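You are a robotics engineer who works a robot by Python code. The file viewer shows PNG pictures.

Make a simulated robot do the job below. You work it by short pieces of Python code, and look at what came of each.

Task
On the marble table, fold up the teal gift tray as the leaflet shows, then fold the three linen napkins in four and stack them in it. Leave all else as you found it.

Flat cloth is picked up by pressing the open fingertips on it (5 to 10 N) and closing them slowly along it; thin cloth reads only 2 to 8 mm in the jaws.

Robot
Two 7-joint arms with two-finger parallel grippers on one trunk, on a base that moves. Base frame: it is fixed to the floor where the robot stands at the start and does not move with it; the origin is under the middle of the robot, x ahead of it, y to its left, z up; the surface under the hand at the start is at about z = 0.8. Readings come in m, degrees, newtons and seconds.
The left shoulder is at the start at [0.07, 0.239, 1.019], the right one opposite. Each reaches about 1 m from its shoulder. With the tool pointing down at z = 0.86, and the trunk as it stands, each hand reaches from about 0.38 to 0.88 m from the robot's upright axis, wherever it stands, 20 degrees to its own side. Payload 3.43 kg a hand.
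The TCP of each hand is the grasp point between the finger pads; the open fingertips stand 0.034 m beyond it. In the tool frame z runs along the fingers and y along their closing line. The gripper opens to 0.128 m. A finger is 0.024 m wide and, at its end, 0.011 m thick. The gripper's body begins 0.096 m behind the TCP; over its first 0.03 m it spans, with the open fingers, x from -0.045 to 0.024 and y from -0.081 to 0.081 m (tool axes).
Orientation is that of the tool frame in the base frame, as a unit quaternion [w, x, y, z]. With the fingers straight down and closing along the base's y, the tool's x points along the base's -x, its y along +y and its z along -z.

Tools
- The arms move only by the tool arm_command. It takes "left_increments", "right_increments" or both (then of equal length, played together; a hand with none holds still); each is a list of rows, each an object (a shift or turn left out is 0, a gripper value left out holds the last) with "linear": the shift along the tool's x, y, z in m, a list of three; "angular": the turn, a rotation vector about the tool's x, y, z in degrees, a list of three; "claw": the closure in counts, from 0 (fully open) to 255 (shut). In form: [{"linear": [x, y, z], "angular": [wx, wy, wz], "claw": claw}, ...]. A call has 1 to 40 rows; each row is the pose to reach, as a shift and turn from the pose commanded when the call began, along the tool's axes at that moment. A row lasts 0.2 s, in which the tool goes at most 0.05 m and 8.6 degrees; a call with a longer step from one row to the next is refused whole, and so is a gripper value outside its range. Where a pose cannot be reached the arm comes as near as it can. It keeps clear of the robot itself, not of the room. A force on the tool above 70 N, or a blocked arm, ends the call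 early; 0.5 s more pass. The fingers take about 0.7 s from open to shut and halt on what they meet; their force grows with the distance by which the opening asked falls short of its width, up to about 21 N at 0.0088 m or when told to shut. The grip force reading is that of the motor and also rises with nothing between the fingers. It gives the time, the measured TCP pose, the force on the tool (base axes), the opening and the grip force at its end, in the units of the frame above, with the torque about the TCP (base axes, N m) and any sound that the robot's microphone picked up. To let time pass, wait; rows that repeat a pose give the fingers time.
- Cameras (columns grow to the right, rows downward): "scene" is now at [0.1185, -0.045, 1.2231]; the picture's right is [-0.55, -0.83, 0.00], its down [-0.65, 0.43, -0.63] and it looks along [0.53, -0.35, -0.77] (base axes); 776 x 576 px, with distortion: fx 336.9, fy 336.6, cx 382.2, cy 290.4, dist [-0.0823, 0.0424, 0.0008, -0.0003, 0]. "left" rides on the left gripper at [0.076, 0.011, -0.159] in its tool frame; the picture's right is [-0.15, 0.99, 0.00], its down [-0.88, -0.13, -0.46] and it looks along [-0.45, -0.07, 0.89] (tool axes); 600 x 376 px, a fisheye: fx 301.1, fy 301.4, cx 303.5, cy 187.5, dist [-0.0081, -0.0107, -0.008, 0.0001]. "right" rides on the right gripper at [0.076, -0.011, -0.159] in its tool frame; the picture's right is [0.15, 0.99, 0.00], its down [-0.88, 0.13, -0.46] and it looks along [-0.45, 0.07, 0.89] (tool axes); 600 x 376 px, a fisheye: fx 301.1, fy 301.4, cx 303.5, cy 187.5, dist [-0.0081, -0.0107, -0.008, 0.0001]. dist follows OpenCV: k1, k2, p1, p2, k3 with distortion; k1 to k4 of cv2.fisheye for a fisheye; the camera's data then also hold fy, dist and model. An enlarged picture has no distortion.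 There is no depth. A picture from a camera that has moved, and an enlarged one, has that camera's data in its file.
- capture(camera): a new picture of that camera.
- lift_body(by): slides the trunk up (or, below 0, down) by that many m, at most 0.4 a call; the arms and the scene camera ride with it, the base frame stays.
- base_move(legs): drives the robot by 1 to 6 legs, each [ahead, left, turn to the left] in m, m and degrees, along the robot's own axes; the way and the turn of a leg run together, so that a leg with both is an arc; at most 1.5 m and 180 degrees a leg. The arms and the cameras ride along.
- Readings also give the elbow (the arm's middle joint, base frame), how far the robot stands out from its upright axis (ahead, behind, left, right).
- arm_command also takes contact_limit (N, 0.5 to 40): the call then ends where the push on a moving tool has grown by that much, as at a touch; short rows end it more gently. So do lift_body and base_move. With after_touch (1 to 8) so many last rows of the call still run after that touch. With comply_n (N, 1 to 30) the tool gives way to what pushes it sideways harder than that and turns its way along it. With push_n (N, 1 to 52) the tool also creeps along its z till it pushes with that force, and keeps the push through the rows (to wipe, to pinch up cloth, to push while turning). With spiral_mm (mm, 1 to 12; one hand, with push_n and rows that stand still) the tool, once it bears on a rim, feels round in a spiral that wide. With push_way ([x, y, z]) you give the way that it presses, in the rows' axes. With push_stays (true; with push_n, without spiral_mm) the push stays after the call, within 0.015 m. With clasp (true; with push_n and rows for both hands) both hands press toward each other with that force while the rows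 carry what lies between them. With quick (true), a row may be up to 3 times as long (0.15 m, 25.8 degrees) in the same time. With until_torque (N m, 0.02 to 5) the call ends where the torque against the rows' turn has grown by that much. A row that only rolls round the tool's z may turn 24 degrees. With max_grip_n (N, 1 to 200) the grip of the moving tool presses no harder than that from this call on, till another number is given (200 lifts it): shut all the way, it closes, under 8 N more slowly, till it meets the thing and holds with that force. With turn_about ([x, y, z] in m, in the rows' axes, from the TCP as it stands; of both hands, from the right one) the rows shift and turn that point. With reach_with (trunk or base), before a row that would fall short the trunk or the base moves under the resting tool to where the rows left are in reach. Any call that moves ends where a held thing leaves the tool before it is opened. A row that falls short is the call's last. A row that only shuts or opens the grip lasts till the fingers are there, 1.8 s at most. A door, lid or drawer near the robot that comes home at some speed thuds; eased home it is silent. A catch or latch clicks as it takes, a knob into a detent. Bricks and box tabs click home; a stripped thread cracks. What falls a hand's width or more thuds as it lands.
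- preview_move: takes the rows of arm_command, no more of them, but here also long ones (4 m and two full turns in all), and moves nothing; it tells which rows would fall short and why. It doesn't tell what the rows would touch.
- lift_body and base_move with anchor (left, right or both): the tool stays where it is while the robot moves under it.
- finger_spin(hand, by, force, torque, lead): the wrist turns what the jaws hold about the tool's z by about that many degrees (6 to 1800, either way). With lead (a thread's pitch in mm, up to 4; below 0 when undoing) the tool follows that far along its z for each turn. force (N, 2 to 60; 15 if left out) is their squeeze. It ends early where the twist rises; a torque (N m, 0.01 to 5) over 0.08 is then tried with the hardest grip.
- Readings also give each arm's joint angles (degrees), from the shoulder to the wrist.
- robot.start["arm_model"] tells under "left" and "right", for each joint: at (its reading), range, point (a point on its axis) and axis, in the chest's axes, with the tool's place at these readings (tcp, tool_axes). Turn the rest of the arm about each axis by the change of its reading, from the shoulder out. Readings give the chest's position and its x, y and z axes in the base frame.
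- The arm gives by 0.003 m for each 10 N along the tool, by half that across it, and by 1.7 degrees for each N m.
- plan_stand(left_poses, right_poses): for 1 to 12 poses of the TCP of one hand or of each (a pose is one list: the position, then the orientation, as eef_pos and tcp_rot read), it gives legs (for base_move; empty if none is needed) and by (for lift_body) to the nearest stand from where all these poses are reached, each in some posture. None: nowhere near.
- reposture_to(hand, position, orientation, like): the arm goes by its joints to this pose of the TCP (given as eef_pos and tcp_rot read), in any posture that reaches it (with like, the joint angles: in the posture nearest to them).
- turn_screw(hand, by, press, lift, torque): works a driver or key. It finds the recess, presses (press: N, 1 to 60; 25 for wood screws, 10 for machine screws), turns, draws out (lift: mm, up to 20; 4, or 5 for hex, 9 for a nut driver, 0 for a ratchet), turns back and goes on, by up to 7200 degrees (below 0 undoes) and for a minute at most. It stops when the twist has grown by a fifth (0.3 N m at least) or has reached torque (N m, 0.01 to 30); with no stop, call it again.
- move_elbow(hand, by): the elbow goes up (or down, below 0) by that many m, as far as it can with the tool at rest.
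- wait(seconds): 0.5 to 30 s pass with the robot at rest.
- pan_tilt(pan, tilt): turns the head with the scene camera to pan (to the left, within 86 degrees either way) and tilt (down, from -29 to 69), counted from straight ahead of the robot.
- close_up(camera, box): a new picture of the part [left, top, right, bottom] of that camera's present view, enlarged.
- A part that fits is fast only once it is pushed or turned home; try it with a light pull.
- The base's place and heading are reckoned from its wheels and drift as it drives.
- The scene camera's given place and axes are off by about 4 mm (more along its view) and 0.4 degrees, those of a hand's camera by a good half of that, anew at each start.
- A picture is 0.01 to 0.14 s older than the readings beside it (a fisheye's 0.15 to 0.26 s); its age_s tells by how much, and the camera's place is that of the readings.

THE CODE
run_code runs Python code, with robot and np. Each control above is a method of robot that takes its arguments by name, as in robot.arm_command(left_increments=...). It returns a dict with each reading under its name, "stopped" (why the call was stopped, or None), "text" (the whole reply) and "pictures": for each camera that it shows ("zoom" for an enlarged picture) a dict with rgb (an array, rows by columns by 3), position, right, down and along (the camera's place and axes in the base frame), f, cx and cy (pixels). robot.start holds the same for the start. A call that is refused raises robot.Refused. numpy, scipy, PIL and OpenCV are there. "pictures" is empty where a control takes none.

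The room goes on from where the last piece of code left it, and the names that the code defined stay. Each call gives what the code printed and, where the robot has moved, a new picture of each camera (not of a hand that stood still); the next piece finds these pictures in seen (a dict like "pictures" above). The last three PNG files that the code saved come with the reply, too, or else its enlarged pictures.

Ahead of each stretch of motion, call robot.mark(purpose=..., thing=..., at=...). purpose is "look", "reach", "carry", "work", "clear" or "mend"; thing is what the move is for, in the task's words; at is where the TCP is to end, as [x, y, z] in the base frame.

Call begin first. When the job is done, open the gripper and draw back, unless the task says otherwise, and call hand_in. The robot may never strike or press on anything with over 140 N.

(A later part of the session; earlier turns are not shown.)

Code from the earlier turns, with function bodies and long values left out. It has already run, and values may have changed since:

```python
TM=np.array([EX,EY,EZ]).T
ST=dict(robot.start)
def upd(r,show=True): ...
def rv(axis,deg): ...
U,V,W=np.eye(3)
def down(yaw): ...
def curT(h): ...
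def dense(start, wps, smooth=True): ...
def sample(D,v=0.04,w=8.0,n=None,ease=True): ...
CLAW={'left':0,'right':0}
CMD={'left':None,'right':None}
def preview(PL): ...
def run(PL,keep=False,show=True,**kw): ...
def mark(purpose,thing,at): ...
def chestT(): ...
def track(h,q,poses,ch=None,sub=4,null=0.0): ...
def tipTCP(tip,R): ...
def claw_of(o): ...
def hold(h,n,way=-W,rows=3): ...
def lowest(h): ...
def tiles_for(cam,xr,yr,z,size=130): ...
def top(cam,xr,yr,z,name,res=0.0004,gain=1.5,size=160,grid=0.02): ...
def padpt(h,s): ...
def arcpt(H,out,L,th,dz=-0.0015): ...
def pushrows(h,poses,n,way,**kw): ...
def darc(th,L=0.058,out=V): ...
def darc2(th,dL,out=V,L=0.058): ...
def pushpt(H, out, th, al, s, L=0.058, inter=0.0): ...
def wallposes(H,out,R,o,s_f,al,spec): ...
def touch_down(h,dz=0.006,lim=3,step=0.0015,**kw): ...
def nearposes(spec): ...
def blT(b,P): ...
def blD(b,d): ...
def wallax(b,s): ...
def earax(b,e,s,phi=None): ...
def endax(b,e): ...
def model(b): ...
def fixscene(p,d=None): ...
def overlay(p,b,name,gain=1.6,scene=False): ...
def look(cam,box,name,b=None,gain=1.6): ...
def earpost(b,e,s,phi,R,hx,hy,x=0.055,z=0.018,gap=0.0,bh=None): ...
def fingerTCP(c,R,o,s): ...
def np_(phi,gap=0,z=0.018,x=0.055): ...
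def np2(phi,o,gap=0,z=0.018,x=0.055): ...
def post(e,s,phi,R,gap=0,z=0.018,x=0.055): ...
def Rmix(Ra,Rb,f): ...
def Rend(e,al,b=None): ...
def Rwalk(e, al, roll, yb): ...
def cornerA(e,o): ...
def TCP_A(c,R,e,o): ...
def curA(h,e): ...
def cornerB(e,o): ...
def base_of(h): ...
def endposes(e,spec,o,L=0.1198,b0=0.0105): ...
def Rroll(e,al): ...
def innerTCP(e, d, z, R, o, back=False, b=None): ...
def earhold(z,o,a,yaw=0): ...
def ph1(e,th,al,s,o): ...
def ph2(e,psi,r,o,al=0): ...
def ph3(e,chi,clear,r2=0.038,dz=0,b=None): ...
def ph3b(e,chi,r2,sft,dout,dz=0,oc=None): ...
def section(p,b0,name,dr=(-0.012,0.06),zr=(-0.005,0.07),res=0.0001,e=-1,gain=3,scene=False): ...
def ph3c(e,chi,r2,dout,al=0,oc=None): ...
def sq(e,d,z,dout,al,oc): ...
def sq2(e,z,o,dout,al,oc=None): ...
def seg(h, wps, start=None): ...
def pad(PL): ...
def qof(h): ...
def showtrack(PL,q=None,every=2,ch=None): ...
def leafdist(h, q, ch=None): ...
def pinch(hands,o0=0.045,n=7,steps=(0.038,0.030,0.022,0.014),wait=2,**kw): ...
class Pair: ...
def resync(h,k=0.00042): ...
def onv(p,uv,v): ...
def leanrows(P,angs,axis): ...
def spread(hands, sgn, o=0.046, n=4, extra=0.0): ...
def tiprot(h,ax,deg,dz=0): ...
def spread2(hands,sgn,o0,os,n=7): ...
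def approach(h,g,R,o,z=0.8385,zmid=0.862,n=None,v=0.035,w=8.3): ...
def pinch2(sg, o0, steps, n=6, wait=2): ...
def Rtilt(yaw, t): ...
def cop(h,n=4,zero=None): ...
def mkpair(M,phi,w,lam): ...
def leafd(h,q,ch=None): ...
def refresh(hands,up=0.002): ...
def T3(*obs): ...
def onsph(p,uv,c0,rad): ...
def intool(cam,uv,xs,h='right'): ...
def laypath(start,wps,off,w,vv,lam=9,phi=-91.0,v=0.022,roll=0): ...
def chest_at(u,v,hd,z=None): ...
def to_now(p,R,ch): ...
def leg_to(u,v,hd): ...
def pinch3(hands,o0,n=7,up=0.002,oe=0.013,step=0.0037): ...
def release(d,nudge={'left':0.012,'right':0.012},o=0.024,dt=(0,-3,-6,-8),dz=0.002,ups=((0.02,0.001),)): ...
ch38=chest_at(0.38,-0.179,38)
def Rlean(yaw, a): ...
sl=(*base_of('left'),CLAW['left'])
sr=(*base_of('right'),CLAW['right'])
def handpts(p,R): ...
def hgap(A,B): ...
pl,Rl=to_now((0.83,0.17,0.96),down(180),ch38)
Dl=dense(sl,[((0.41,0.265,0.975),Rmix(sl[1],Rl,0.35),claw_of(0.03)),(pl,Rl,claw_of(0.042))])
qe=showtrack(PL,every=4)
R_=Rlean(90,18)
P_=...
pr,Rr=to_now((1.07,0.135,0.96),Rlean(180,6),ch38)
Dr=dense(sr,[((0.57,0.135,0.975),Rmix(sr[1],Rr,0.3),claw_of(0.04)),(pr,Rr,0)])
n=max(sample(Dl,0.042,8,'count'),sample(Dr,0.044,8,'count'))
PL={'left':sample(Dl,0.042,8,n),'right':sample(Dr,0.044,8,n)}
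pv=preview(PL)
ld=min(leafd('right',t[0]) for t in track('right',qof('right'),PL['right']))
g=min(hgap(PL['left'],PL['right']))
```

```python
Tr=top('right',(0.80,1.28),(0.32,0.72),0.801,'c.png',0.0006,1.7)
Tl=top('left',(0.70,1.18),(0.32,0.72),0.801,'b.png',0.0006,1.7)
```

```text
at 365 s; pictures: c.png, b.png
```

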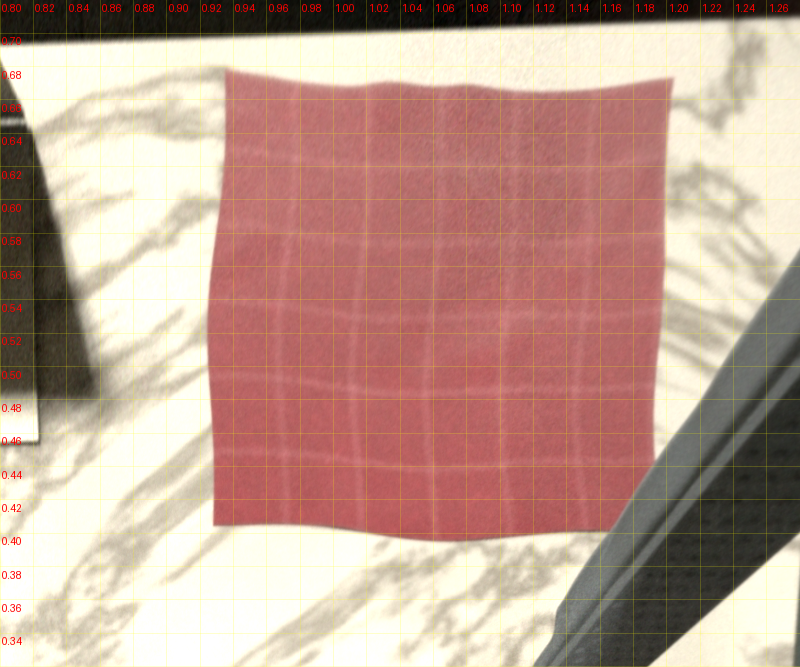

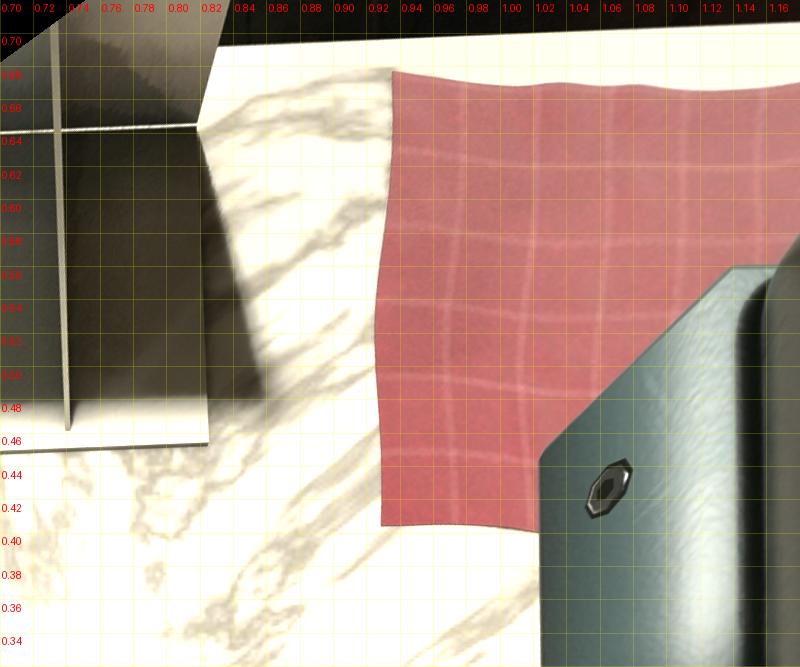

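```python
RS=Rlean(90,22)
sr=(*base_of('right'),CLAW['right'])
Dr=dense(sr,[(tipTCP((1.062,0.33,0.89),Rmix(sr[1],RS,0.75)),Rmix(sr[1],RS,0.75),0),(tipTCP((1.061,0.418,0.838),RS),RS,0),(tipTCP((1.061,0.431,0.8095),RS),RS,0)])
PL={'right':sample(Dr,0.03,8)}
pv=preview(PL);qe=showtrack(PL,every=3)
print([(p[0]+0.034*p[1][:,2]).round(3).tolist() for p in PL['right']][-5:])
print(min(hgap([curT('left')]*len(PL['right']),PL['right'])))
if 'every row' in pv['text']:
    mark('reach','red napkin: fingertips on its near edge',PL['right'][-1][0])
    r=run(PL,keep=True)
```

```text
15 rows: every row is in reach
r 0 [1.065 0.147 0.959] [ 86.  49. -85.  87. -92.  86. -86.] 0.0 elb [ 1.04 -0.22  1.18]
r 3 [1.065 0.197 0.953] [ 85.  44. -83.  79. -91.  82. -67.] 0.0 elb [ 1.03 -0.18  1.17]
r 6 [1.064 0.259 0.939] [ 83.  37. -82.  70. -92.  77. -48.] 0.0 elb [ 1.01 -0.13  1.16]
r 9 [1.063 0.329 0.919] [ 82.  28. -81.  57. -93.  72. -30.] 0.0 elb [ 0.99 -0.07  1.15]
r 12 [1.061 0.4   0.875] [ 79.  16. -80.  36. -94.  65. -21.] 0.0 elb [0.93 0.   1.13]
r 14 [1.061 0.418 0.841] [ 78.   6. -78.  16. -92.  62. -32.] 0.0 elb [0.88 0.05 1.12]
[[1.061, 0.367, 0.876], [1.061, 0.391, 0.862], [1.061, 0.413, 0.844], [1.061, 0.427, 0.82], [1.061, 0.431, 0.81]]
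0.089
t 369.3 stopped: None
  l T [0.8239 0.1717 0.9596] x [-1.   -0.01 -0.  ] z [ 0. -0. -1.] F [-0.6 -0.2 -0.4] M [ 0.04 -0.09  0.  ] open 0.0406 g 0.1 
     q [86.6, -1.3, -86.1, 85.4, 86.1, -93.6, 34.4] elb [0.52 0.33 1.18]
  r T [1.0626 0.4218 0.8402] x [0.   0.93 0.38] z [-0.    0.38 -0.93] F [-0.8  0.8 -0.5] M [-0.14 -0.15 -0.06] open 0.1281 g 0.1 
     q [78.9, 5.6, -83.3, 14.8, -86.6, 61.3, -32.3] elb [0.87 0.05 1.12]
  > right joints allow a turn about the tool's z of: [0.0, -140.0]
at 369 s; pictures: scene, right
```

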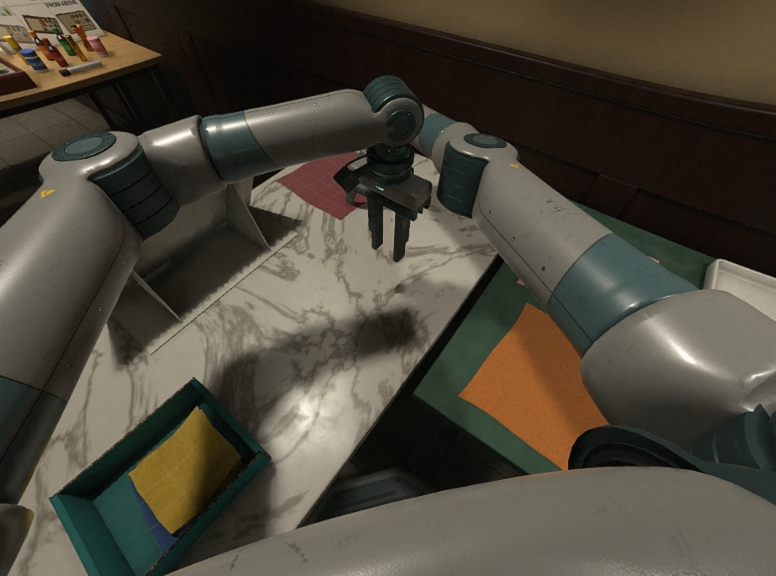

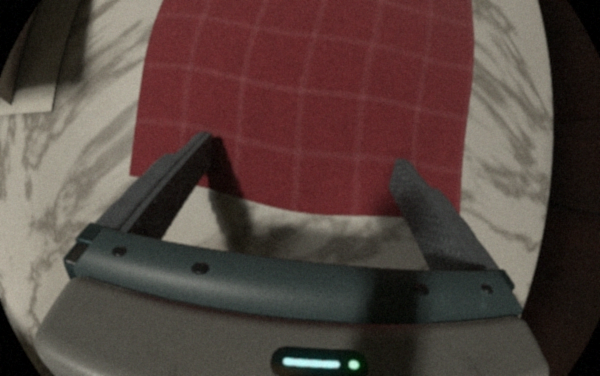

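```python
p0,R0=base_of('right')
print(p0,curT('right')[0])
M0=np.array(ST['right_torque'])@TM;F0=np.array(ST['right_contact_force'])@TM
poses=[(p0+np.array([0,-0.002*k,0]),R0,0) for k in (1,2,2,2)]
mark('work','red napkin: press the fingertips on it to slide it within reach',poses[-1][0]-[0,0,0.004])
r=pushrows('right',poses,10,-W,push_stays=True)
print(np.array(ST['right_torque'])@TM-M0,np.array(ST['right_contact_force'])@TM-F0)
```

```text
[1.061  0.4183 0.841 ] [1.0626 0.4218 0.8402]
t 370.7 stopped: None
  l T [0.8233 0.1717 0.9599] x [-1.   -0.01 -0.  ] z [ 0. -0. -1.] F [-0.7 -0.2 -0.6] M [ 0.04 -0.12  0.  ] open 0.0406 g 0.1 
     q [86.6, -1.3, -86.1, 85.2, 86.1, -93.5, 34.2] elb [0.52 0.33 1.18]
  r T [1.0616 0.4183 0.837 ] x [0.   0.92 0.38] z [-0.    0.38 -0.92] F [-0.6  2.1 10.3] M [ 0.02  0.03 -0.07] open 0.1281 g 0.1 
     q [78.3, 8.2, -84.0, 20.3, -87.1, 60.4, -29.2] elb [0.89 0.04 1.12]
  > right joints allow a turn about the tool's z of: [200.0, -140.0]
[ 0.1611  0.1802 -0.01  ] [ 0.1975  1.2888 10.8   ]
at 371 s; pictures: scene, right
```

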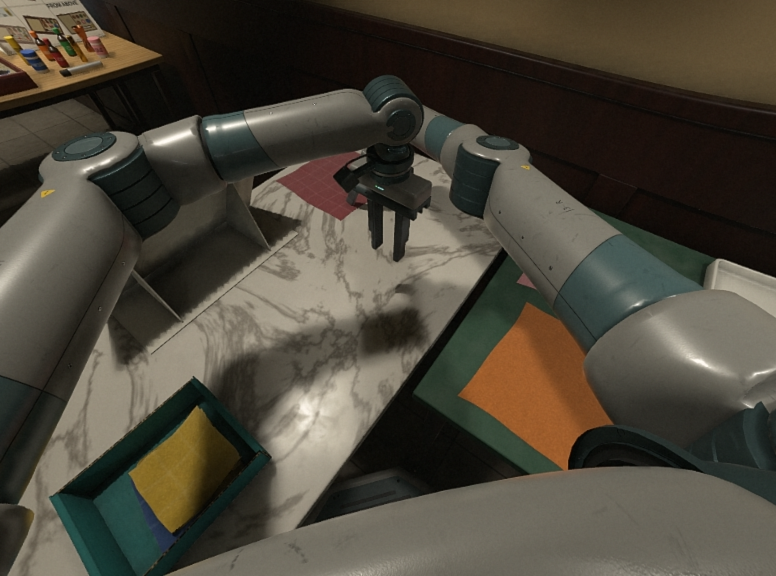

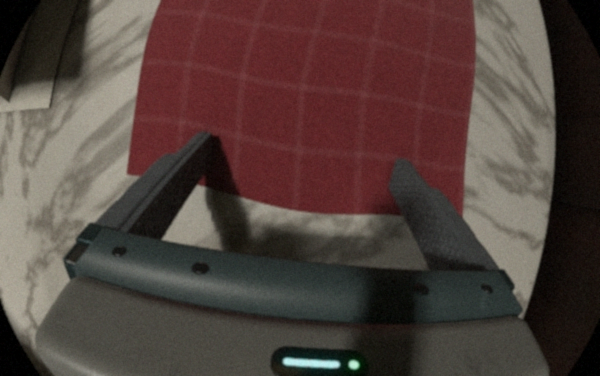

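```python
CMD['right']=None
p0,R0=base_of('right');pS=p0.copy()
dS=np.array([-0.07,-0.322,0])
st=np.array([0.4,0.8,1,1,1,1,0.8,0.4]);f=np.cumsum(st)/st.sum()*0.33
poses=[(p0+dS*k,R0,0) for k in f]
mark('work','red napkin: slide it within reach of both hands',pS+dS)
r=pushrows('right',poses,10,-W,push_stays=True)
```

```text
t 372.8 stopped: None
  l T [0.8236 0.1715 0.96  ] x [-1.   -0.01 -0.  ] z [ 0. -0. -1.] F [-0.7 -0.1 -0.4] M [ 0.02 -0.13  0.  ] open 0.0406 g 0.1 
     q [86.6, -1.3, -86.0, 85.2, 86.1, -93.5, 34.2] elb [0.52 0.33 1.18]
  r T [1.0372 0.3098 0.8372] x [0.   0.92 0.39] z [ 0.    0.39 -0.92] F [-0.5  3.3  9.1] M [-0.07  0.03 -0.05] open 0.1281 g 0.1 
     q [77.5, 33.7, -90.0, 70.0, -97.4, 57.1, -0.7] elb [ 1.   -0.11  1.12]
  > right joints allow a turn about the tool's z of: [170.0, -170.0]
at 373 s; pictures: scene, right
```

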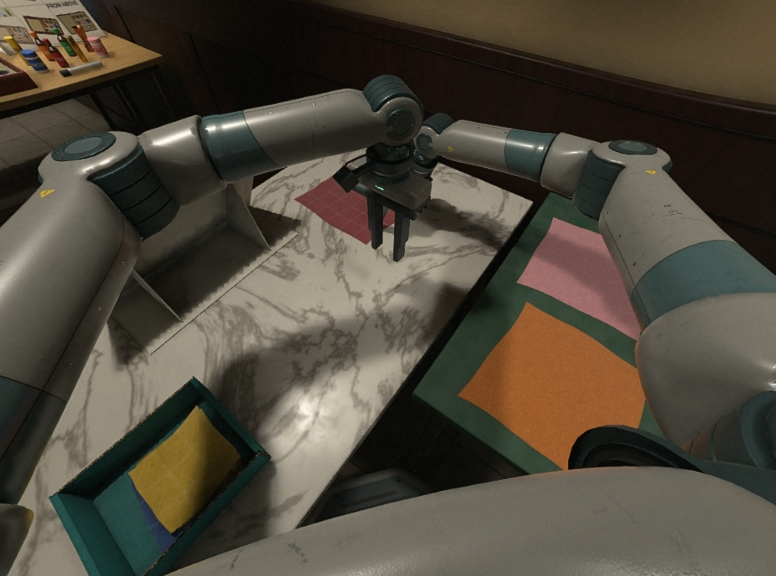

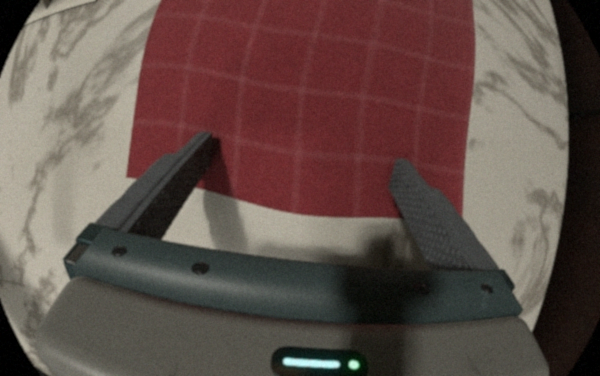

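```python
CMD['right']=None
p0,R0=base_of('right')
d=pS+dS-p0;d[2]=0
st=np.array([0.4,0.8]+[1]*9+[0.8,0.5,0.25]);f=np.cumsum(st)/st.sum()
poses=[(p0+d*k,R0,0) for k in f]
print(hgap([curT('left')]*len(poses),poses))
r=pushrows('right',poses,10,-W)
Tl=top('left',(0.80,1.20),(0.02,0.40),0.801,'b.png',0.0005,1.7)
Tr=top('right',(0.80,1.20),(0.02,0.40),0.801,'c.png',0.0005,1.7)
```

```text
[0.114, 0.109, 0.106, 0.106, 0.103, 0.099, 0.095, 0.091, 0.091, 0.093, 0.096, 0.096, 0.094, 0.093]
t 376.1 stopped: None
  l T [0.8237 0.1716 0.9601] x [-1.   -0.01 -0.  ] z [ 0. -0. -1.] F [-0.6  0.1 -0.3] M [-0.  -0.1  0. ] open 0.0406 g 0.0 
     q [86.6, -1.2, -86.0, 85.1, 86.1, -93.5, 34.1] elb [0.52 0.33 1.18]
  r T [0.9912 0.0962 0.8371] x [-0.    0.92  0.38] z [ 0.    0.38 -0.92] F [ 0.3  3.  10.7] M [ 0.04  0.05 -0.07] open 0.1281 g 0.0 
     q [72.9, 62.1, -90.8, 111.0, -109.6, 56.0, 15.2] elb [ 1.03 -0.32  1.13]
  > right joints allow a turn about the tool's z of: [160.0, -190.0]
at 376 s; pictures: scene, right, b.png, c.png
```

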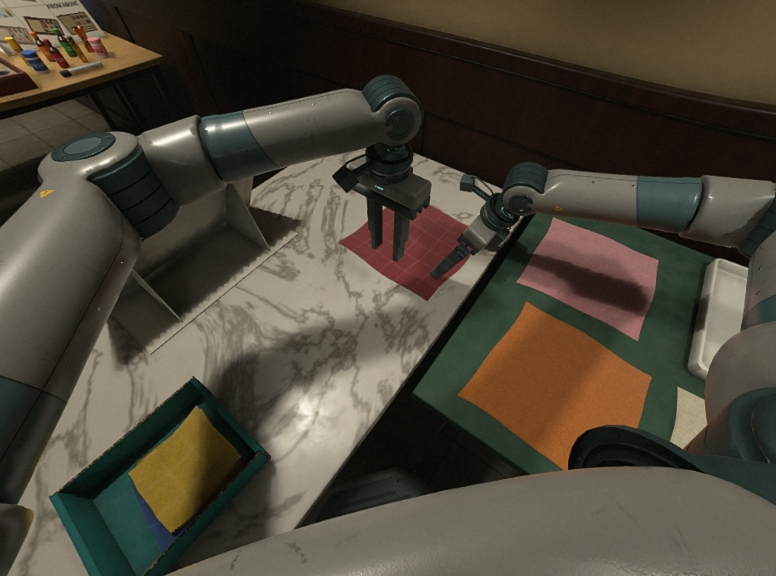

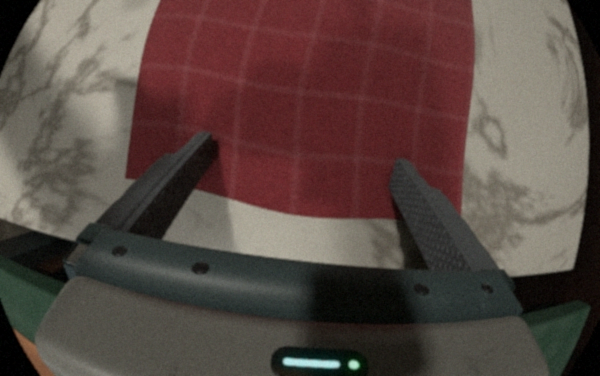

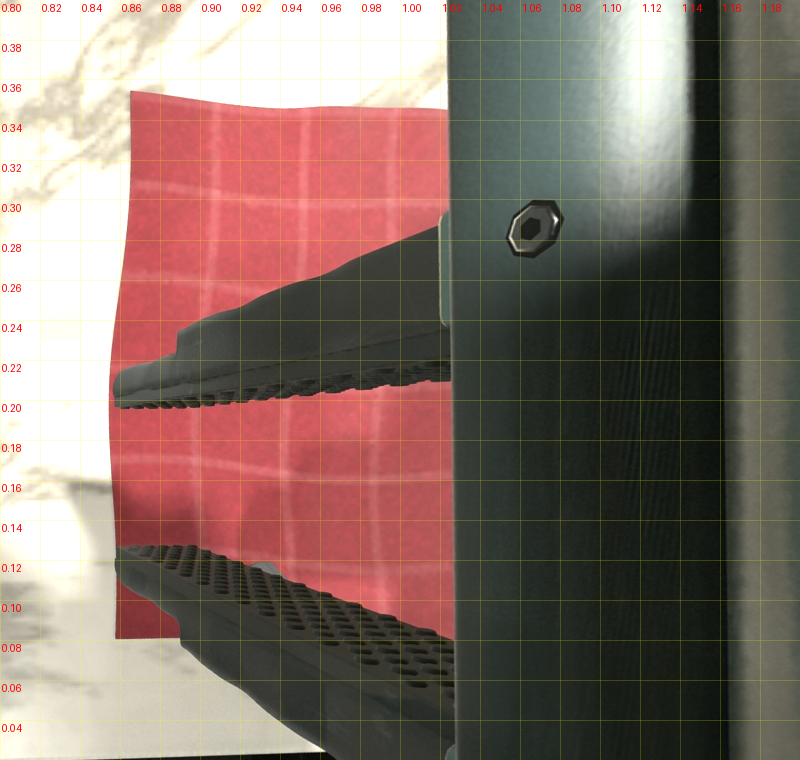

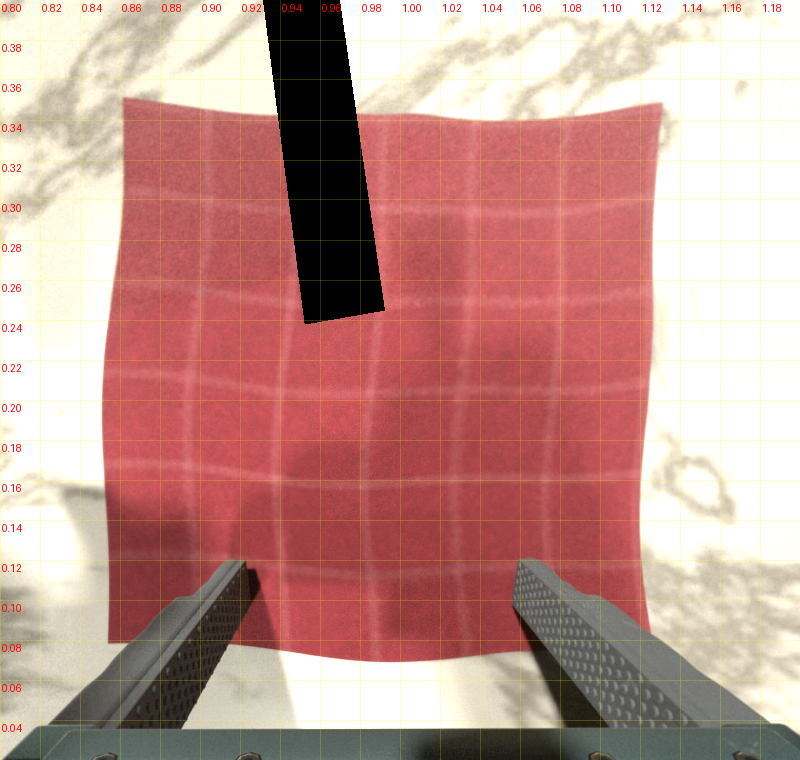

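```python
CMD['right']=None;CMD['left']=None
sl=(*base_of('left'),CLAW['left']);sr=(*base_of('right'),CLAW['right'])
RD=down(179);c42=claw_of(0.042)
Dr=dense(sr,[(sr[0]+[0,0,0.018],sr[1],0),(np.array([1.05,0.15,0.885]),Rmix(sr[1],RD,0.5),claw_of(0.08)),(np.array([1.103,0.207,0.862]),Rmix(sr[1],RD,0.96),c42),(np.array([1.107,0.211,0.843]),RD,c42)])
Dl=dense(sl,[(np.array([0.862,0.208,0.89]),RD,c42),(np.array([0.872,0.216,0.843]),RD,c42)])
n=max(sample(Dl,0.03,8,'count'),sample(Dr,0.03,8,'count'))
PL={'left':sample(Dl,0.03,8,n),'right':sample(Dr,0.03,8,n)}
pv=preview(PL);qe=showtrack(PL,every=5)
ld=min(leafd('left',t[0]) for t in track('left',qof('left'),PL['left']));g=min(hgap(PL['left'],PL['right']));print(ld,g)
print([round(float(min((p[0]+0.034*p[1][:,2]+s*0.07*p[1][:,1])[2] for s in(-1,1))),3) for p in PL['right']])
if 'every row' in pv['text'] and ld>0.06 and g>0.035:
    mark('reach','red napkin: both ends of its centre line',PL['left'][-1][0])
    r=run(PL,keep=True)
    Tl=top('left',(0.80,0.96),(0.06,0.37),0.801,'b.png',0.0004,1.7,grid=0.01)
    Tr=top('right',(1.0,1.16),(0.06,0.37),0.801,'c.png',0.0004,1.9,grid=0.01)
```

```text
14 rows: every row is in reach
l 0 [0.827 0.175 0.956] [ 86.  -2. -86.  83.  86. -93.  33.] 0.0 elb [0.53 0.33 1.18]
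l 5 [0.852 0.199 0.916] [ 84.  -4. -88.  74.  83. -90.  25.] 0.0 elb [0.53 0.32 1.15]
l 10 [0.868 0.213 0.868] [ 80.  -6. -91.  67.  81. -87.  20.] 0.0 elb [0.54 0.3  1.13]
l 13 [0.872 0.216 0.843] [ 78.  -7. -92.  64.  80. -85.  18.] 0.0 elb [0.55 0.29 1.12]
r 0 [0.991 0.096 0.854] [  74.   62.  -90.  111. -108.   57.   14.] 0.0 elb [ 1.03 -0.32  1.14]
r 5 [1.038 0.138 0.884] [ 81.  53. -91.  92. -91.  69. -36.] 0.0 elb [ 1.03 -0.25  1.16]
r 10 [1.088 0.191 0.875] [ 83.  39. -93.  68. -89.  79. -83.] 0.0 elb [ 1.02 -0.15  1.16]
r 13 [1.107 0.211 0.843] [  82.   32.  -95.   56.  -91.   79. -103.] 0.0 elb [ 1.   -0.1   1.15]
0.091 0.065
[0.823, 0.832, 0.838, 0.842, 0.844, 0.846, 0.846, 0.846, 0.844, 0.842, 0.838, 0.832, 0.82, 0.809]
t 379.8 stopped: None
  l T [0.873  0.2159 0.8424] x [-1.    0.02  0.  ] z [-0. -0. -1.] F [-0.3 -0.3 -0.7] M [ 0.08 -0.06  0.  ] open 0.0406 g 0.0 
     q [78.5, -6.2, -91.6, 65.4, 79.6, -85.0, 18.7] elb [0.54 0.3  1.12]
  r T [1.108  0.2092 0.836 ] x [-1.    0.02  0.  ] z [-0.   -0.01 -1.  ] F [-0.5 -0.1  0.7] M [ 0.03 -0.1   0.  ] open 0.0423 g 0.1 
     q [81.6, 32.8, -94.7, 57.0, -91.0, 78.8, -102.0] elb [ 1.   -0.11  1.14]
  > left joints allow a turn about the tool's z of: [190.0, -160.0]
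  > right joints allow a turn about the tool's z of: [270.0, -70.0]
at 380 s; pictures: scene, right, left, b.png, c.png
```

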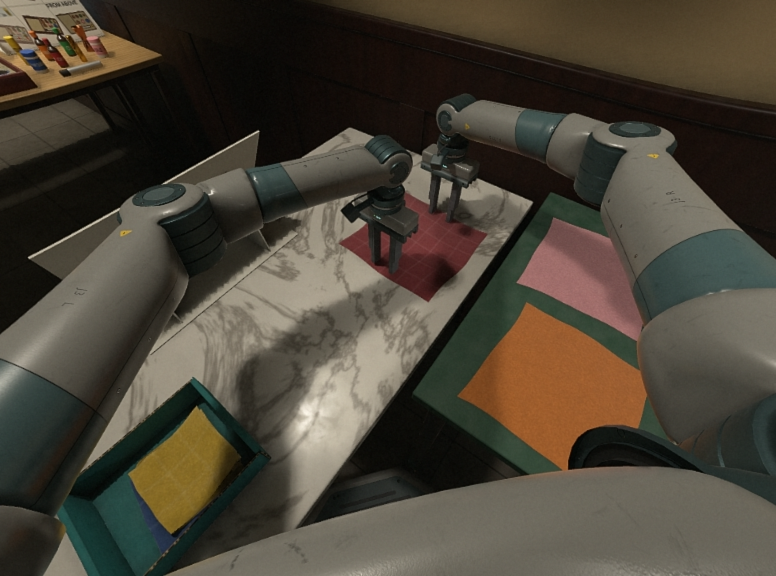

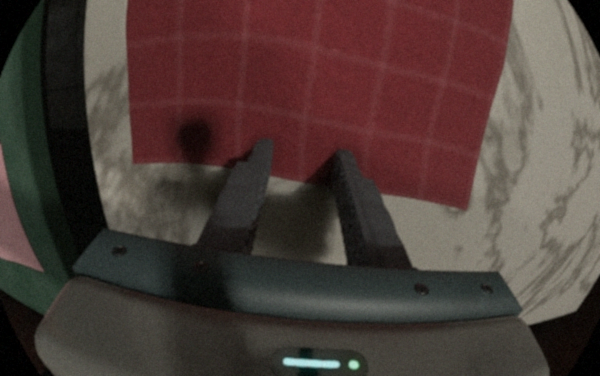

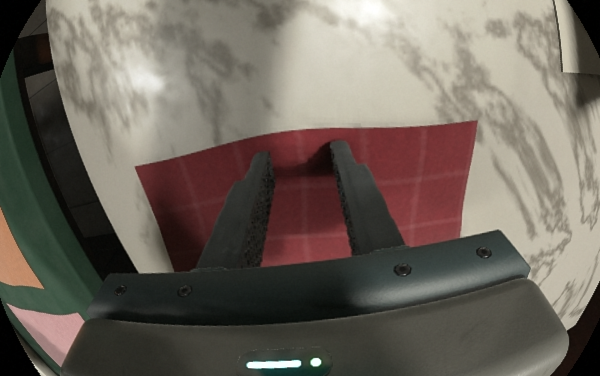

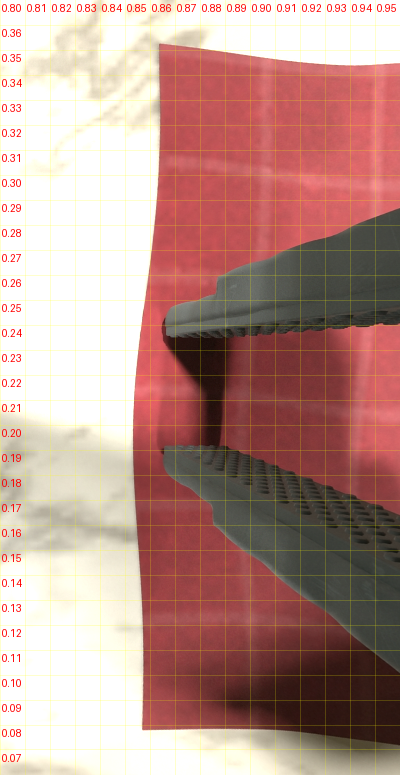

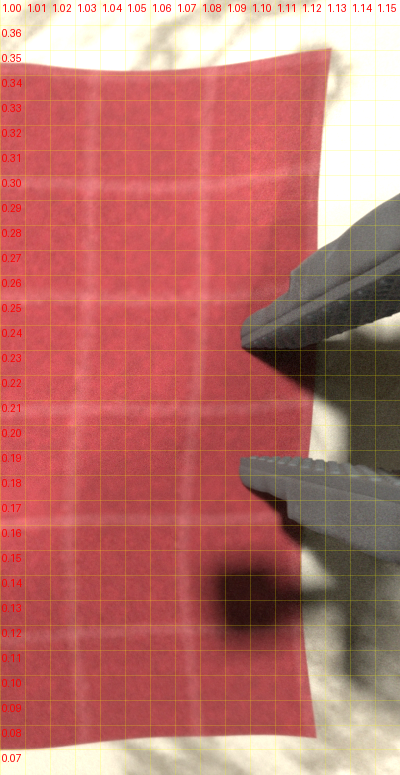

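```python
CMD['right']=None;CMD['left']=None
mark('work','red napkin: pinch up the centre line',(0.873,0.216,0.838))
p,R=base_of('left')
r=run({'left':[(p+[-0.001,0,-0.0052],R,None)]},keep=False,show=False)
r=pinch3(['left','right'],0.042,n=7,up=0.005)
```

```text
{'left': (0.0133, 0.2, np.float64(5.8), np.float64(0.8354)), 'right': (0.0133, 0.6, np.float64(6.6), np.float64(0.8356))}
t 385.7 stopped: None
  l T [0.8712 0.2161 0.8375] x [-1.    0.02  0.  ] z [-0.  0. -1.] F [ 0.2 -0.2 -0.9] M [ 0.05 -0.01 -0.01] open 0.0021 g 21.1 
     q [78.0, -5.9, -91.5, 65.8, 79.0, -84.8, 19.1] elb [0.54 0.3  1.11]
  r T [1.1079 0.2088 0.8362] x [-1.    0.02 -0.  ] z [ 0.   -0.01 -1.  ] F [-0.9  0.3  0.1] M [-0.02 -0.1  -0.01] open 0.0021 g 21.2 
     q [81.7, 32.8, -94.8, 57.3, -91.4, 79.0, -101.6] elb [ 1.   -0.11  1.14]
  > left joints allow a turn about the tool's z of: [190.0, -160.0]
  > right joints allow a turn about the tool's z of: [270.0, -70.0]
at 386 s; pictures: scene, right, left
```

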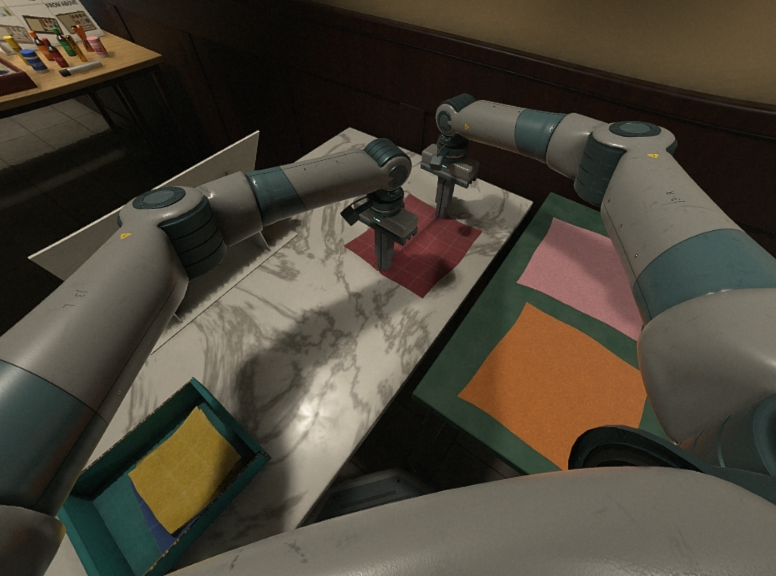

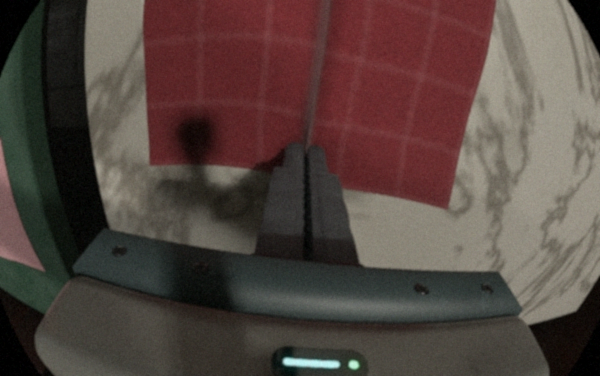

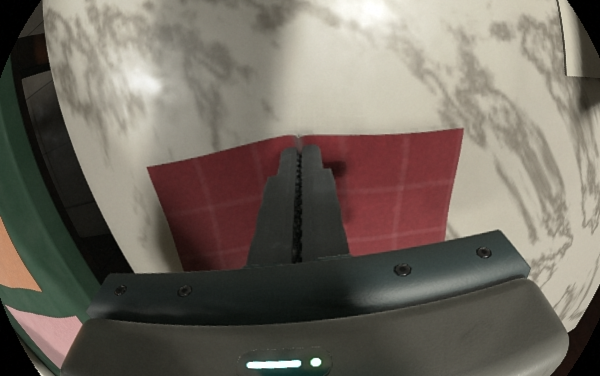

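```python
CMD['right']=None;CMD['left']=None
PR=Pair();print(PR.M,PR.w,PR.phi)
PR.R={h:down(180) for h in('left','right')}
ph=PR.phi
wps=[((0.986,0.215,0.865),ph,0),((0.970,0.234,0.922),ph,0),((0.946,0.254,0.934),-1,0),((0.927,0.240,0.917),-0.5,2),((0.922,0.204,0.896),0,7),((0.922,0.154,0.860),0,13),((0.922,0.115,0.827),0,19),((0.922,0.090,0.8095),0,22)]
PL=PR.plan(wps,v=0.023)
pv=preview(PL);qe=showtrack(PL,every=6)
ld=min(leafd('left',t[0]) for t in track('left',qof('left'),PL['left']));print(ld)
if 'every row' in pv['text'] and ld>0.045:
    mark('work','red napkin: first fold',PL['left'][-1][0])
    r=run(PL,keep=True)
```

```text
[0.9895 0.2122 0.8029] 0.23700554093432422 -1.8990763737971101
18 rows: every row is in reach
l 0 [0.871 0.216 0.848] [ 79.  -6. -91.  65.  80. -85.  18.] 0.0 elb [0.54 0.3  1.12]
l 6 [0.838 0.251 0.965] [ 87.   1. -86.  75.  86. -93.  20.] 0.0 elb [0.51 0.34 1.18]
l 12 [0.803 0.157 0.901] [ 84.  -4. -94.  91.  75. -95.  43.] 0.0 elb [0.54 0.32 1.16]
l 17 [0.803 0.077 0.841] [  80.  -16. -103.   90.   68.  -98.   56.] 0.0 elb [0.59 0.24 1.12]
r 0 [1.108 0.208 0.848] [  82.   33.  -94.   58.  -91.   79. -101.] 0.0 elb [ 1.   -0.11  1.15]
r 6 [1.075 0.245 0.965] [ 91.  30. -93.  60. -88.  89. -97.] 0.0 elb [ 0.99 -0.08  1.21]
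r 12 [1.041 0.157 0.901] [ 84.  50. -92.  92. -95.  72. -85.] 0.0 elb [ 1.04 -0.23  1.17]
r 17 [1.041 0.077 0.841] [  75.   65.  -92.  105. -102.   54.  -85.] 0.0 elb [ 1.03 -0.34  1.15]
0.072
t 389.7 stopped: None
  l T [0.8034 0.0774 0.8408] x [-1.   -0.   -0.01] z [ 0.01  0.37 -0.93] F [-0.8 -0.8 -0.8] M [ 0.15 -0.11 -0.05] open 0.0021 g 21.1 
     q [79.9, -15.3, -102.6, 90.9, 67.4, -98.3, 56.0] elb [0.58 0.24 1.12]
  r T [1.04   0.0765 0.8413] x [-1.  0.  0.] z [-0.    0.38 -0.93] F [-0.2  0.8 -0.2] M [-0.14 -0.02  0.  ] open 0.0021 g 21.2 
     q [75.4, 64.8, -92.5, 105.4, -102.6, 54.5, -84.6] elb [ 1.03 -0.34  1.15]
  > left joints allow a turn about the tool's z of: [230.0, -120.0]
  > right joints allow a turn about the tool's z of: [260.0, -80.0]
at 390 s; pictures: scene, right, left
```

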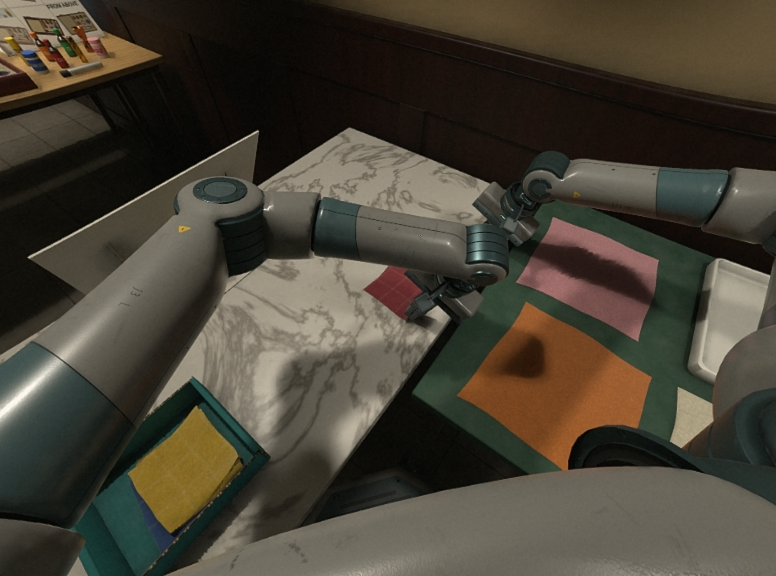

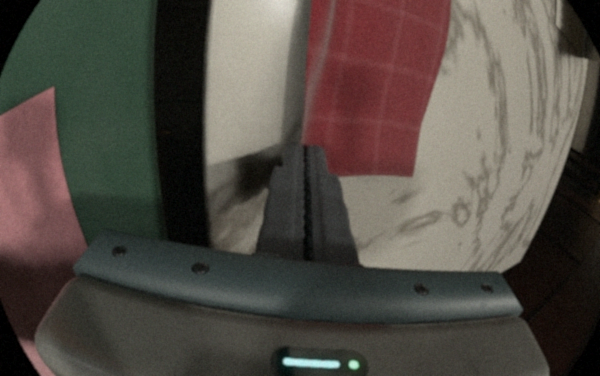

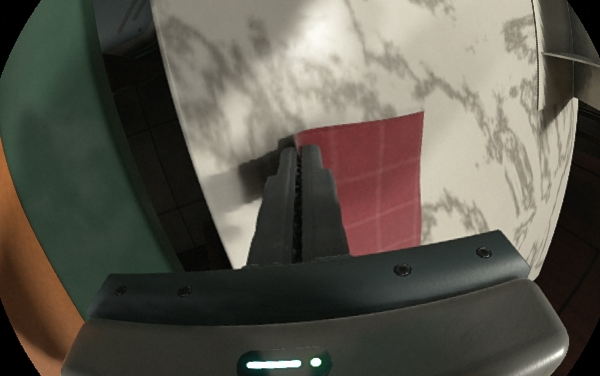

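```python
Tl=top('left',(0.76,1.0),(0.04,0.25),0.803,'b.png',0.0003,1.7,grid=0.01)
Tr=top('right',(0.84,1.10),(0.04,0.25),0.803,'c.png',0.0003,1.9,grid=0.01)
```

```text
at 390 s; pictures: b.png, c.png
```

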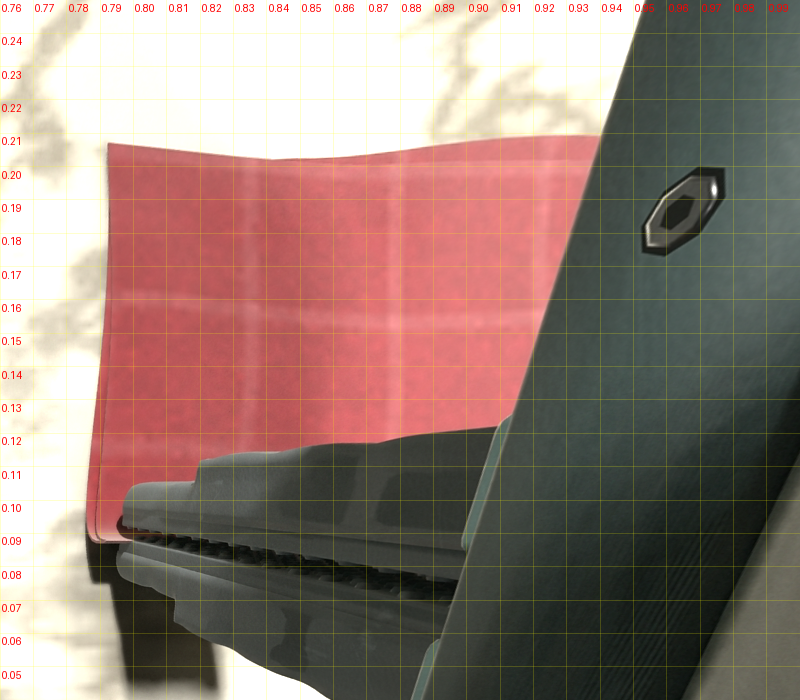

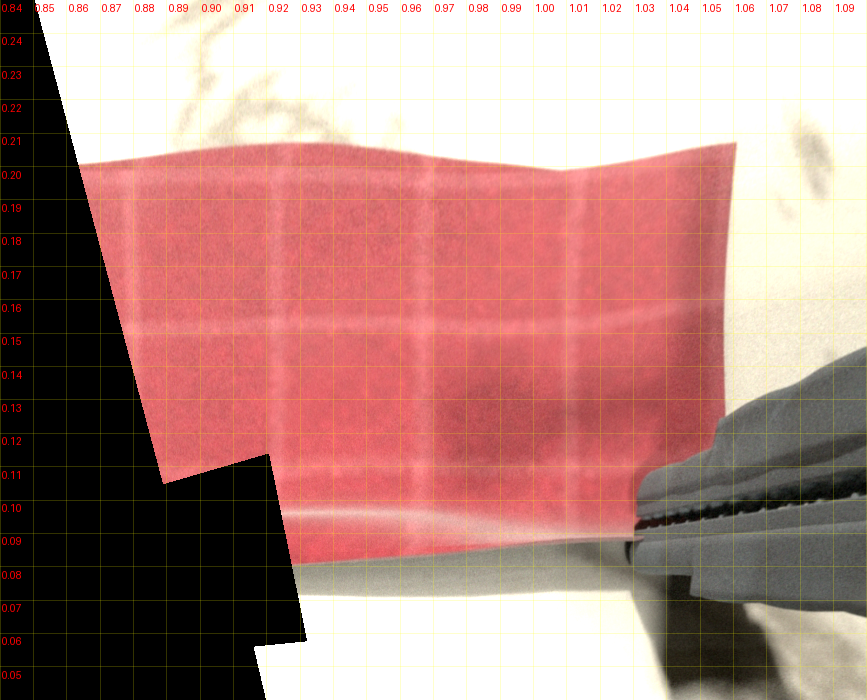

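```python
PL=release([0,-1,0],dt=(0,-4,-8,-11),ups=((0.022,0.001),))
P3=mkpair([0.924,0.134,0.826],-92,0.098,11.5)
Hs=P3.poses(P3.M,P3.phi)
c50=claw_of(0.05)
s_l=PL['left'][-1];s_r=PL['right'][-1]
Dl=dense(s_l,[(np.array([0.822,0.11,0.888]),Rmix(s_l[1],Hs['left'][1],0.35),claw_of(0.035)),(np.array([0.885,0.182,0.885]),Rmix(s_l[1],Hs['left'][1],0.8),c50),(Hs['left'][0],Hs['left'][1],c50)])
Dr=dense(s_r,[(np.array([1.02,0.06,0.886]),Rmix(s_r[1],Hs['right'][1],0.45),claw_of(0.035)),(np.array([0.965,0.068,0.882]),Rmix(s_r[1],Hs['right'][1],0.85),c50),(Hs['right'][0],Hs['right'][1],c50)])
n=max(sample(Dl,0.03,8,'count'),sample(Dr,0.03,8,'count'))
PL['left']+=sample(Dl,0.03,8,n);PL['right']+=sample(Dr,0.03,8,n)
pv=preview(PL);qe=showtrack(PL,every=6)
ld=min(leafd('left',t[0]) for t in track('left',qof('left'),PL['left']));g=hgap(PL['left'],PL['right']);print(ld,g)
if 'every row' in pv['text'] and ld>0.045 and min(g)>0.035:
    mark('reach','red napkin: let go of the first fold and on to the centre line for the second',PL['left'][-1][0])
    r=run(PL,keep=True)
    Tl=top('left',(0.77,1.08),(0.04,0.25),0.803,'b.png',0.00035,1.7,grid=0.01)
    Tr=top('right',(0.77,1.08),(0.04,0.25),0.803,'c.png',0.00035,1.9,grid=0.01)
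```

```text
18 rows: every row is in reach
l 0 [0.803 0.072 0.842] [  80.  -16. -103.   90.   68.  -99.   56.] 0.0 elb [0.59 0.24 1.12]
l 6 [0.808 0.078 0.877] [ 81.  -9. -95.  93.  74. -92.  38.] 0.0 elb [0.56 0.28 1.13]
l 12 [0.857 0.162 0.887] [ 82.  -3. -91.  79.  83. -82. -28.] 0.0 elb [0.53 0.32 1.14]
l 17 [0.926 0.19  0.859] [ 79. -16. -89.  41.  91. -84. -88.] 0.0 elb [0.59 0.24 1.13]
r 0 [1.041 0.072 0.842] [  75.   65.  -93.  105. -102.   54.  -85.] 0.0 elb [ 1.03 -0.34  1.15]
r 6 [1.038 0.06  0.875] [ 82.  62. -94. 104. -98.  69. -96.] 0.0 elb [ 1.04 -0.32  1.17]
r 12 [1.    0.062 0.885] [  84.   62.  -95.  111. -100.   70. -134.] 0.0 elb [ 1.04 -0.32  1.17]
r 17 [0.922 0.078 0.859] [  82.   57.  -99.  119. -107.   69. -150.] 0.0 elb [ 1.04 -0.28  1.16]
0.083 [0.083, 0.083, 0.083, 0.083, 0.083, 0.083, 0.078, 0.081, 0.091, 0.081, 0.073, 0.064, 0.051, 0.043, 0.04, 0.045, 0.056, 0.062]
t 394.1 stopped: None
  l T [0.9261 0.1903 0.8588] x [ 0.03  0.98 -0.2 ] z [-0.01 -0.2  -0.98] F [-0.9 -0.5  0.4] M [ 0.12 -0.18  0.03] open 0.05 g 0.0 
     q [78.8, -15.4, -87.6, 43.3, 90.2, -84.6, -86.4] elb [0.59 0.24 1.12]
  r T [0.9213 0.0778 0.8604] x [-0.03 -0.98 -0.2 ] z [ 0.    0.2  -0.98] F [ 0.2  0.6 -0.6] M [-0.09  0.05  0.  ] open 0.049 g 0.0 
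     q [82.2, 57.0, -98.1, 120.1, -107.2, 69.5, -149.6] elb [ 1.04 -0.28  1.16]
  > left joints allow a turn about the tool's z of: [80.0, -260.0]
  > right joints allow a turn about the tool's z of: [330.0, -20.0]
at 394 s; pictures: scene, right, left, b.png, c.png
```

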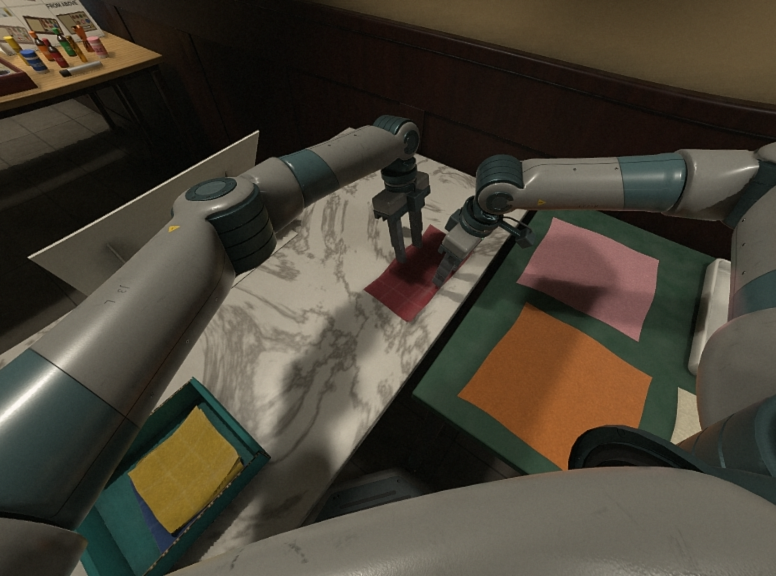

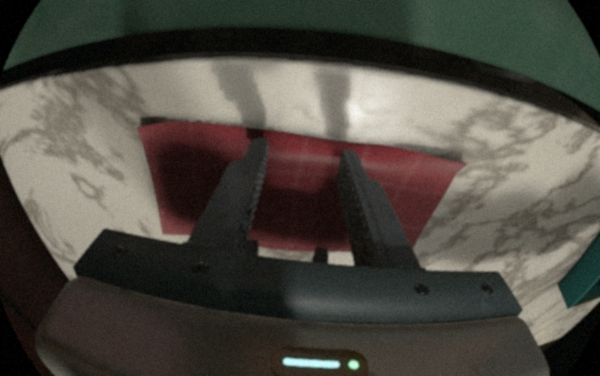

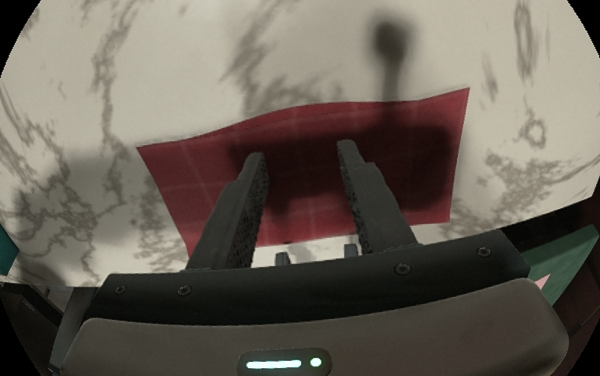

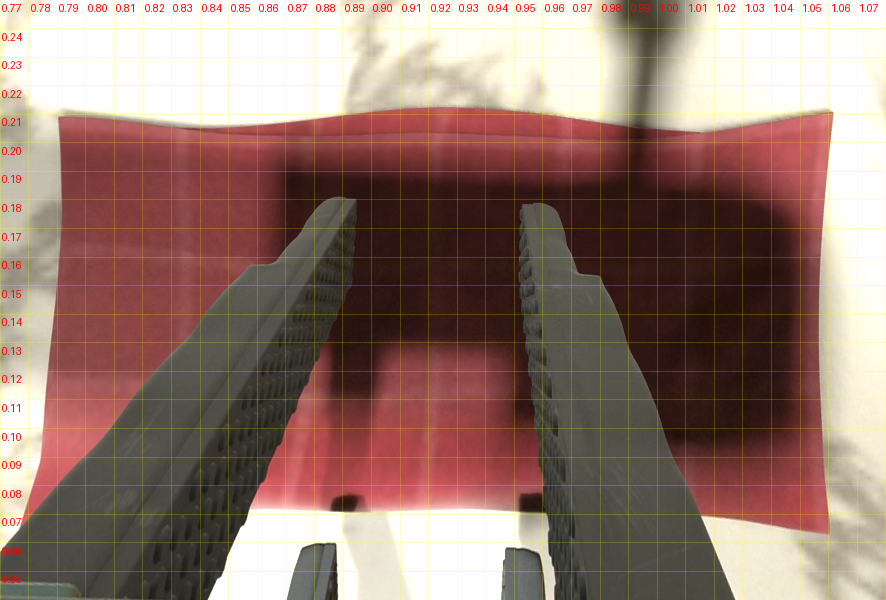

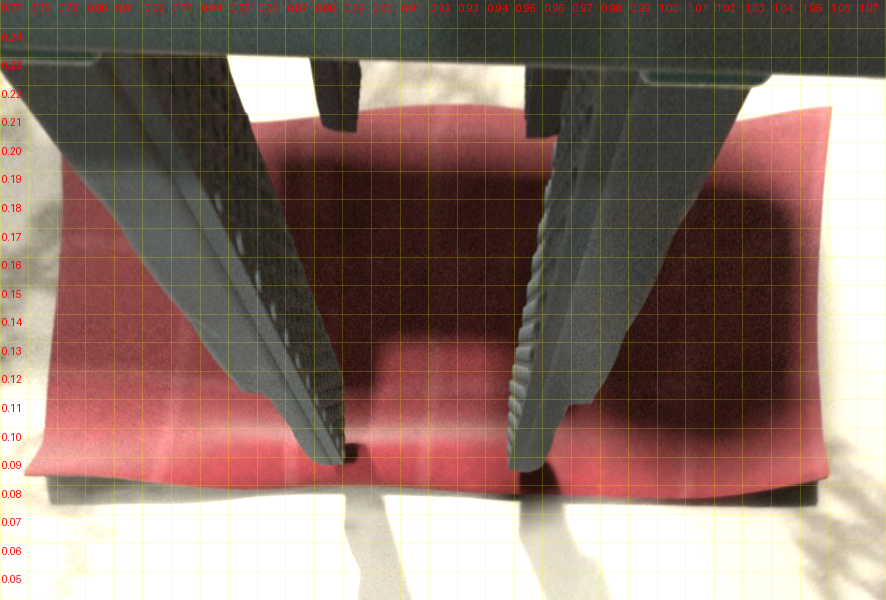

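```python
P3=mkpair([0.922,0.137,0.807],-93.2,0.098,11.5)
Hs=P3.poses(P3.M,P3.phi)
PL={}
for h in('left','right'):
    p,R=base_of(h)
    PL[h]=[(Hs[h][0]+[0,0,0.010],Hs[h][1],c50),(Hs[h][0]+[0,0,0.003],Hs[h][1],c50),(Hs[h][0],Hs[h][1],c50)]
mark('work','red napkin: pinch up the centre line for the second fold',Hs['left'][0])
r=run(PL,keep=True)
if not r['stopped']:
    r=pinch3(['left','right'],0.05,n=7,up=0.005)
```

```text
t 395.4 stopped: None
  l T [0.9255 0.1927 0.8397] x [ 0.05  0.98 -0.2 ] z [-0.01 -0.2  -0.98] F [-0.1 -0.4 -0.1] M [ 0.06 -0.04 -0.01] open 0.05 g 0.0 
     q [77.2, -16.1, -87.9, 40.9, 89.3, -83.9, -89.2] elb [0.59 0.24 1.11]
  r T [0.9185 0.0813 0.8407] x [-0.05 -0.98 -0.2 ] z [ 0.01  0.2  -0.98] F [-0.2  0.5 -0.3] M [-0.1  -0.03 -0.01] open 0.049 g 0.0 
     q [80.1, 56.0, -98.6, 119.1, -109.5, 68.2, -147.9] elb [ 1.03 -0.27  1.15]
  > left joints allow a turn about the tool's z of: [80.0, -260.0]
  > right joints allow a turn about the tool's z of: [330.0, -20.0]
{'left': (0.0136, 1.5, np.float64(6.5), np.float64(0.8376)), 'right': (0.0115, 1.1, np.float64(8.4), np.float64(0.8368))}
t 409.5 stopped: None
  l T [0.9258 0.1928 0.839 ] x [ 0.05  0.98 -0.2 ] z [-0.01 -0.2  -0.98] F [-0.6 -0.3  0.2] M [ 0.04 -0.11  0.01] open 0.0024 g 21.4 
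     q [77.1, -16.4, -87.5, 40.4, 88.7, -84.2, -89.4] elb [0.59 0.23 1.11]
  r T [0.9187 0.0813 0.838 ] x [-0.06 -0.98 -0.2 ] z [ 0.    0.2  -0.98] F [-0.6  0.8 -0.6] M [-0.13 -0.1  -0.02] open 0.0032 g 5.2 
     q [79.5, 56.0, -98.2, 118.9, -109.7, 68.0, -148.0] elb [ 1.03 -0.27  1.15]
  > left joints allow a turn about the tool's z of: [80.0, -260.0]
  > right joints allow a turn about the tool's z of: [330.0, -20.0]
at 410 s; pictures: scene, right, left
```

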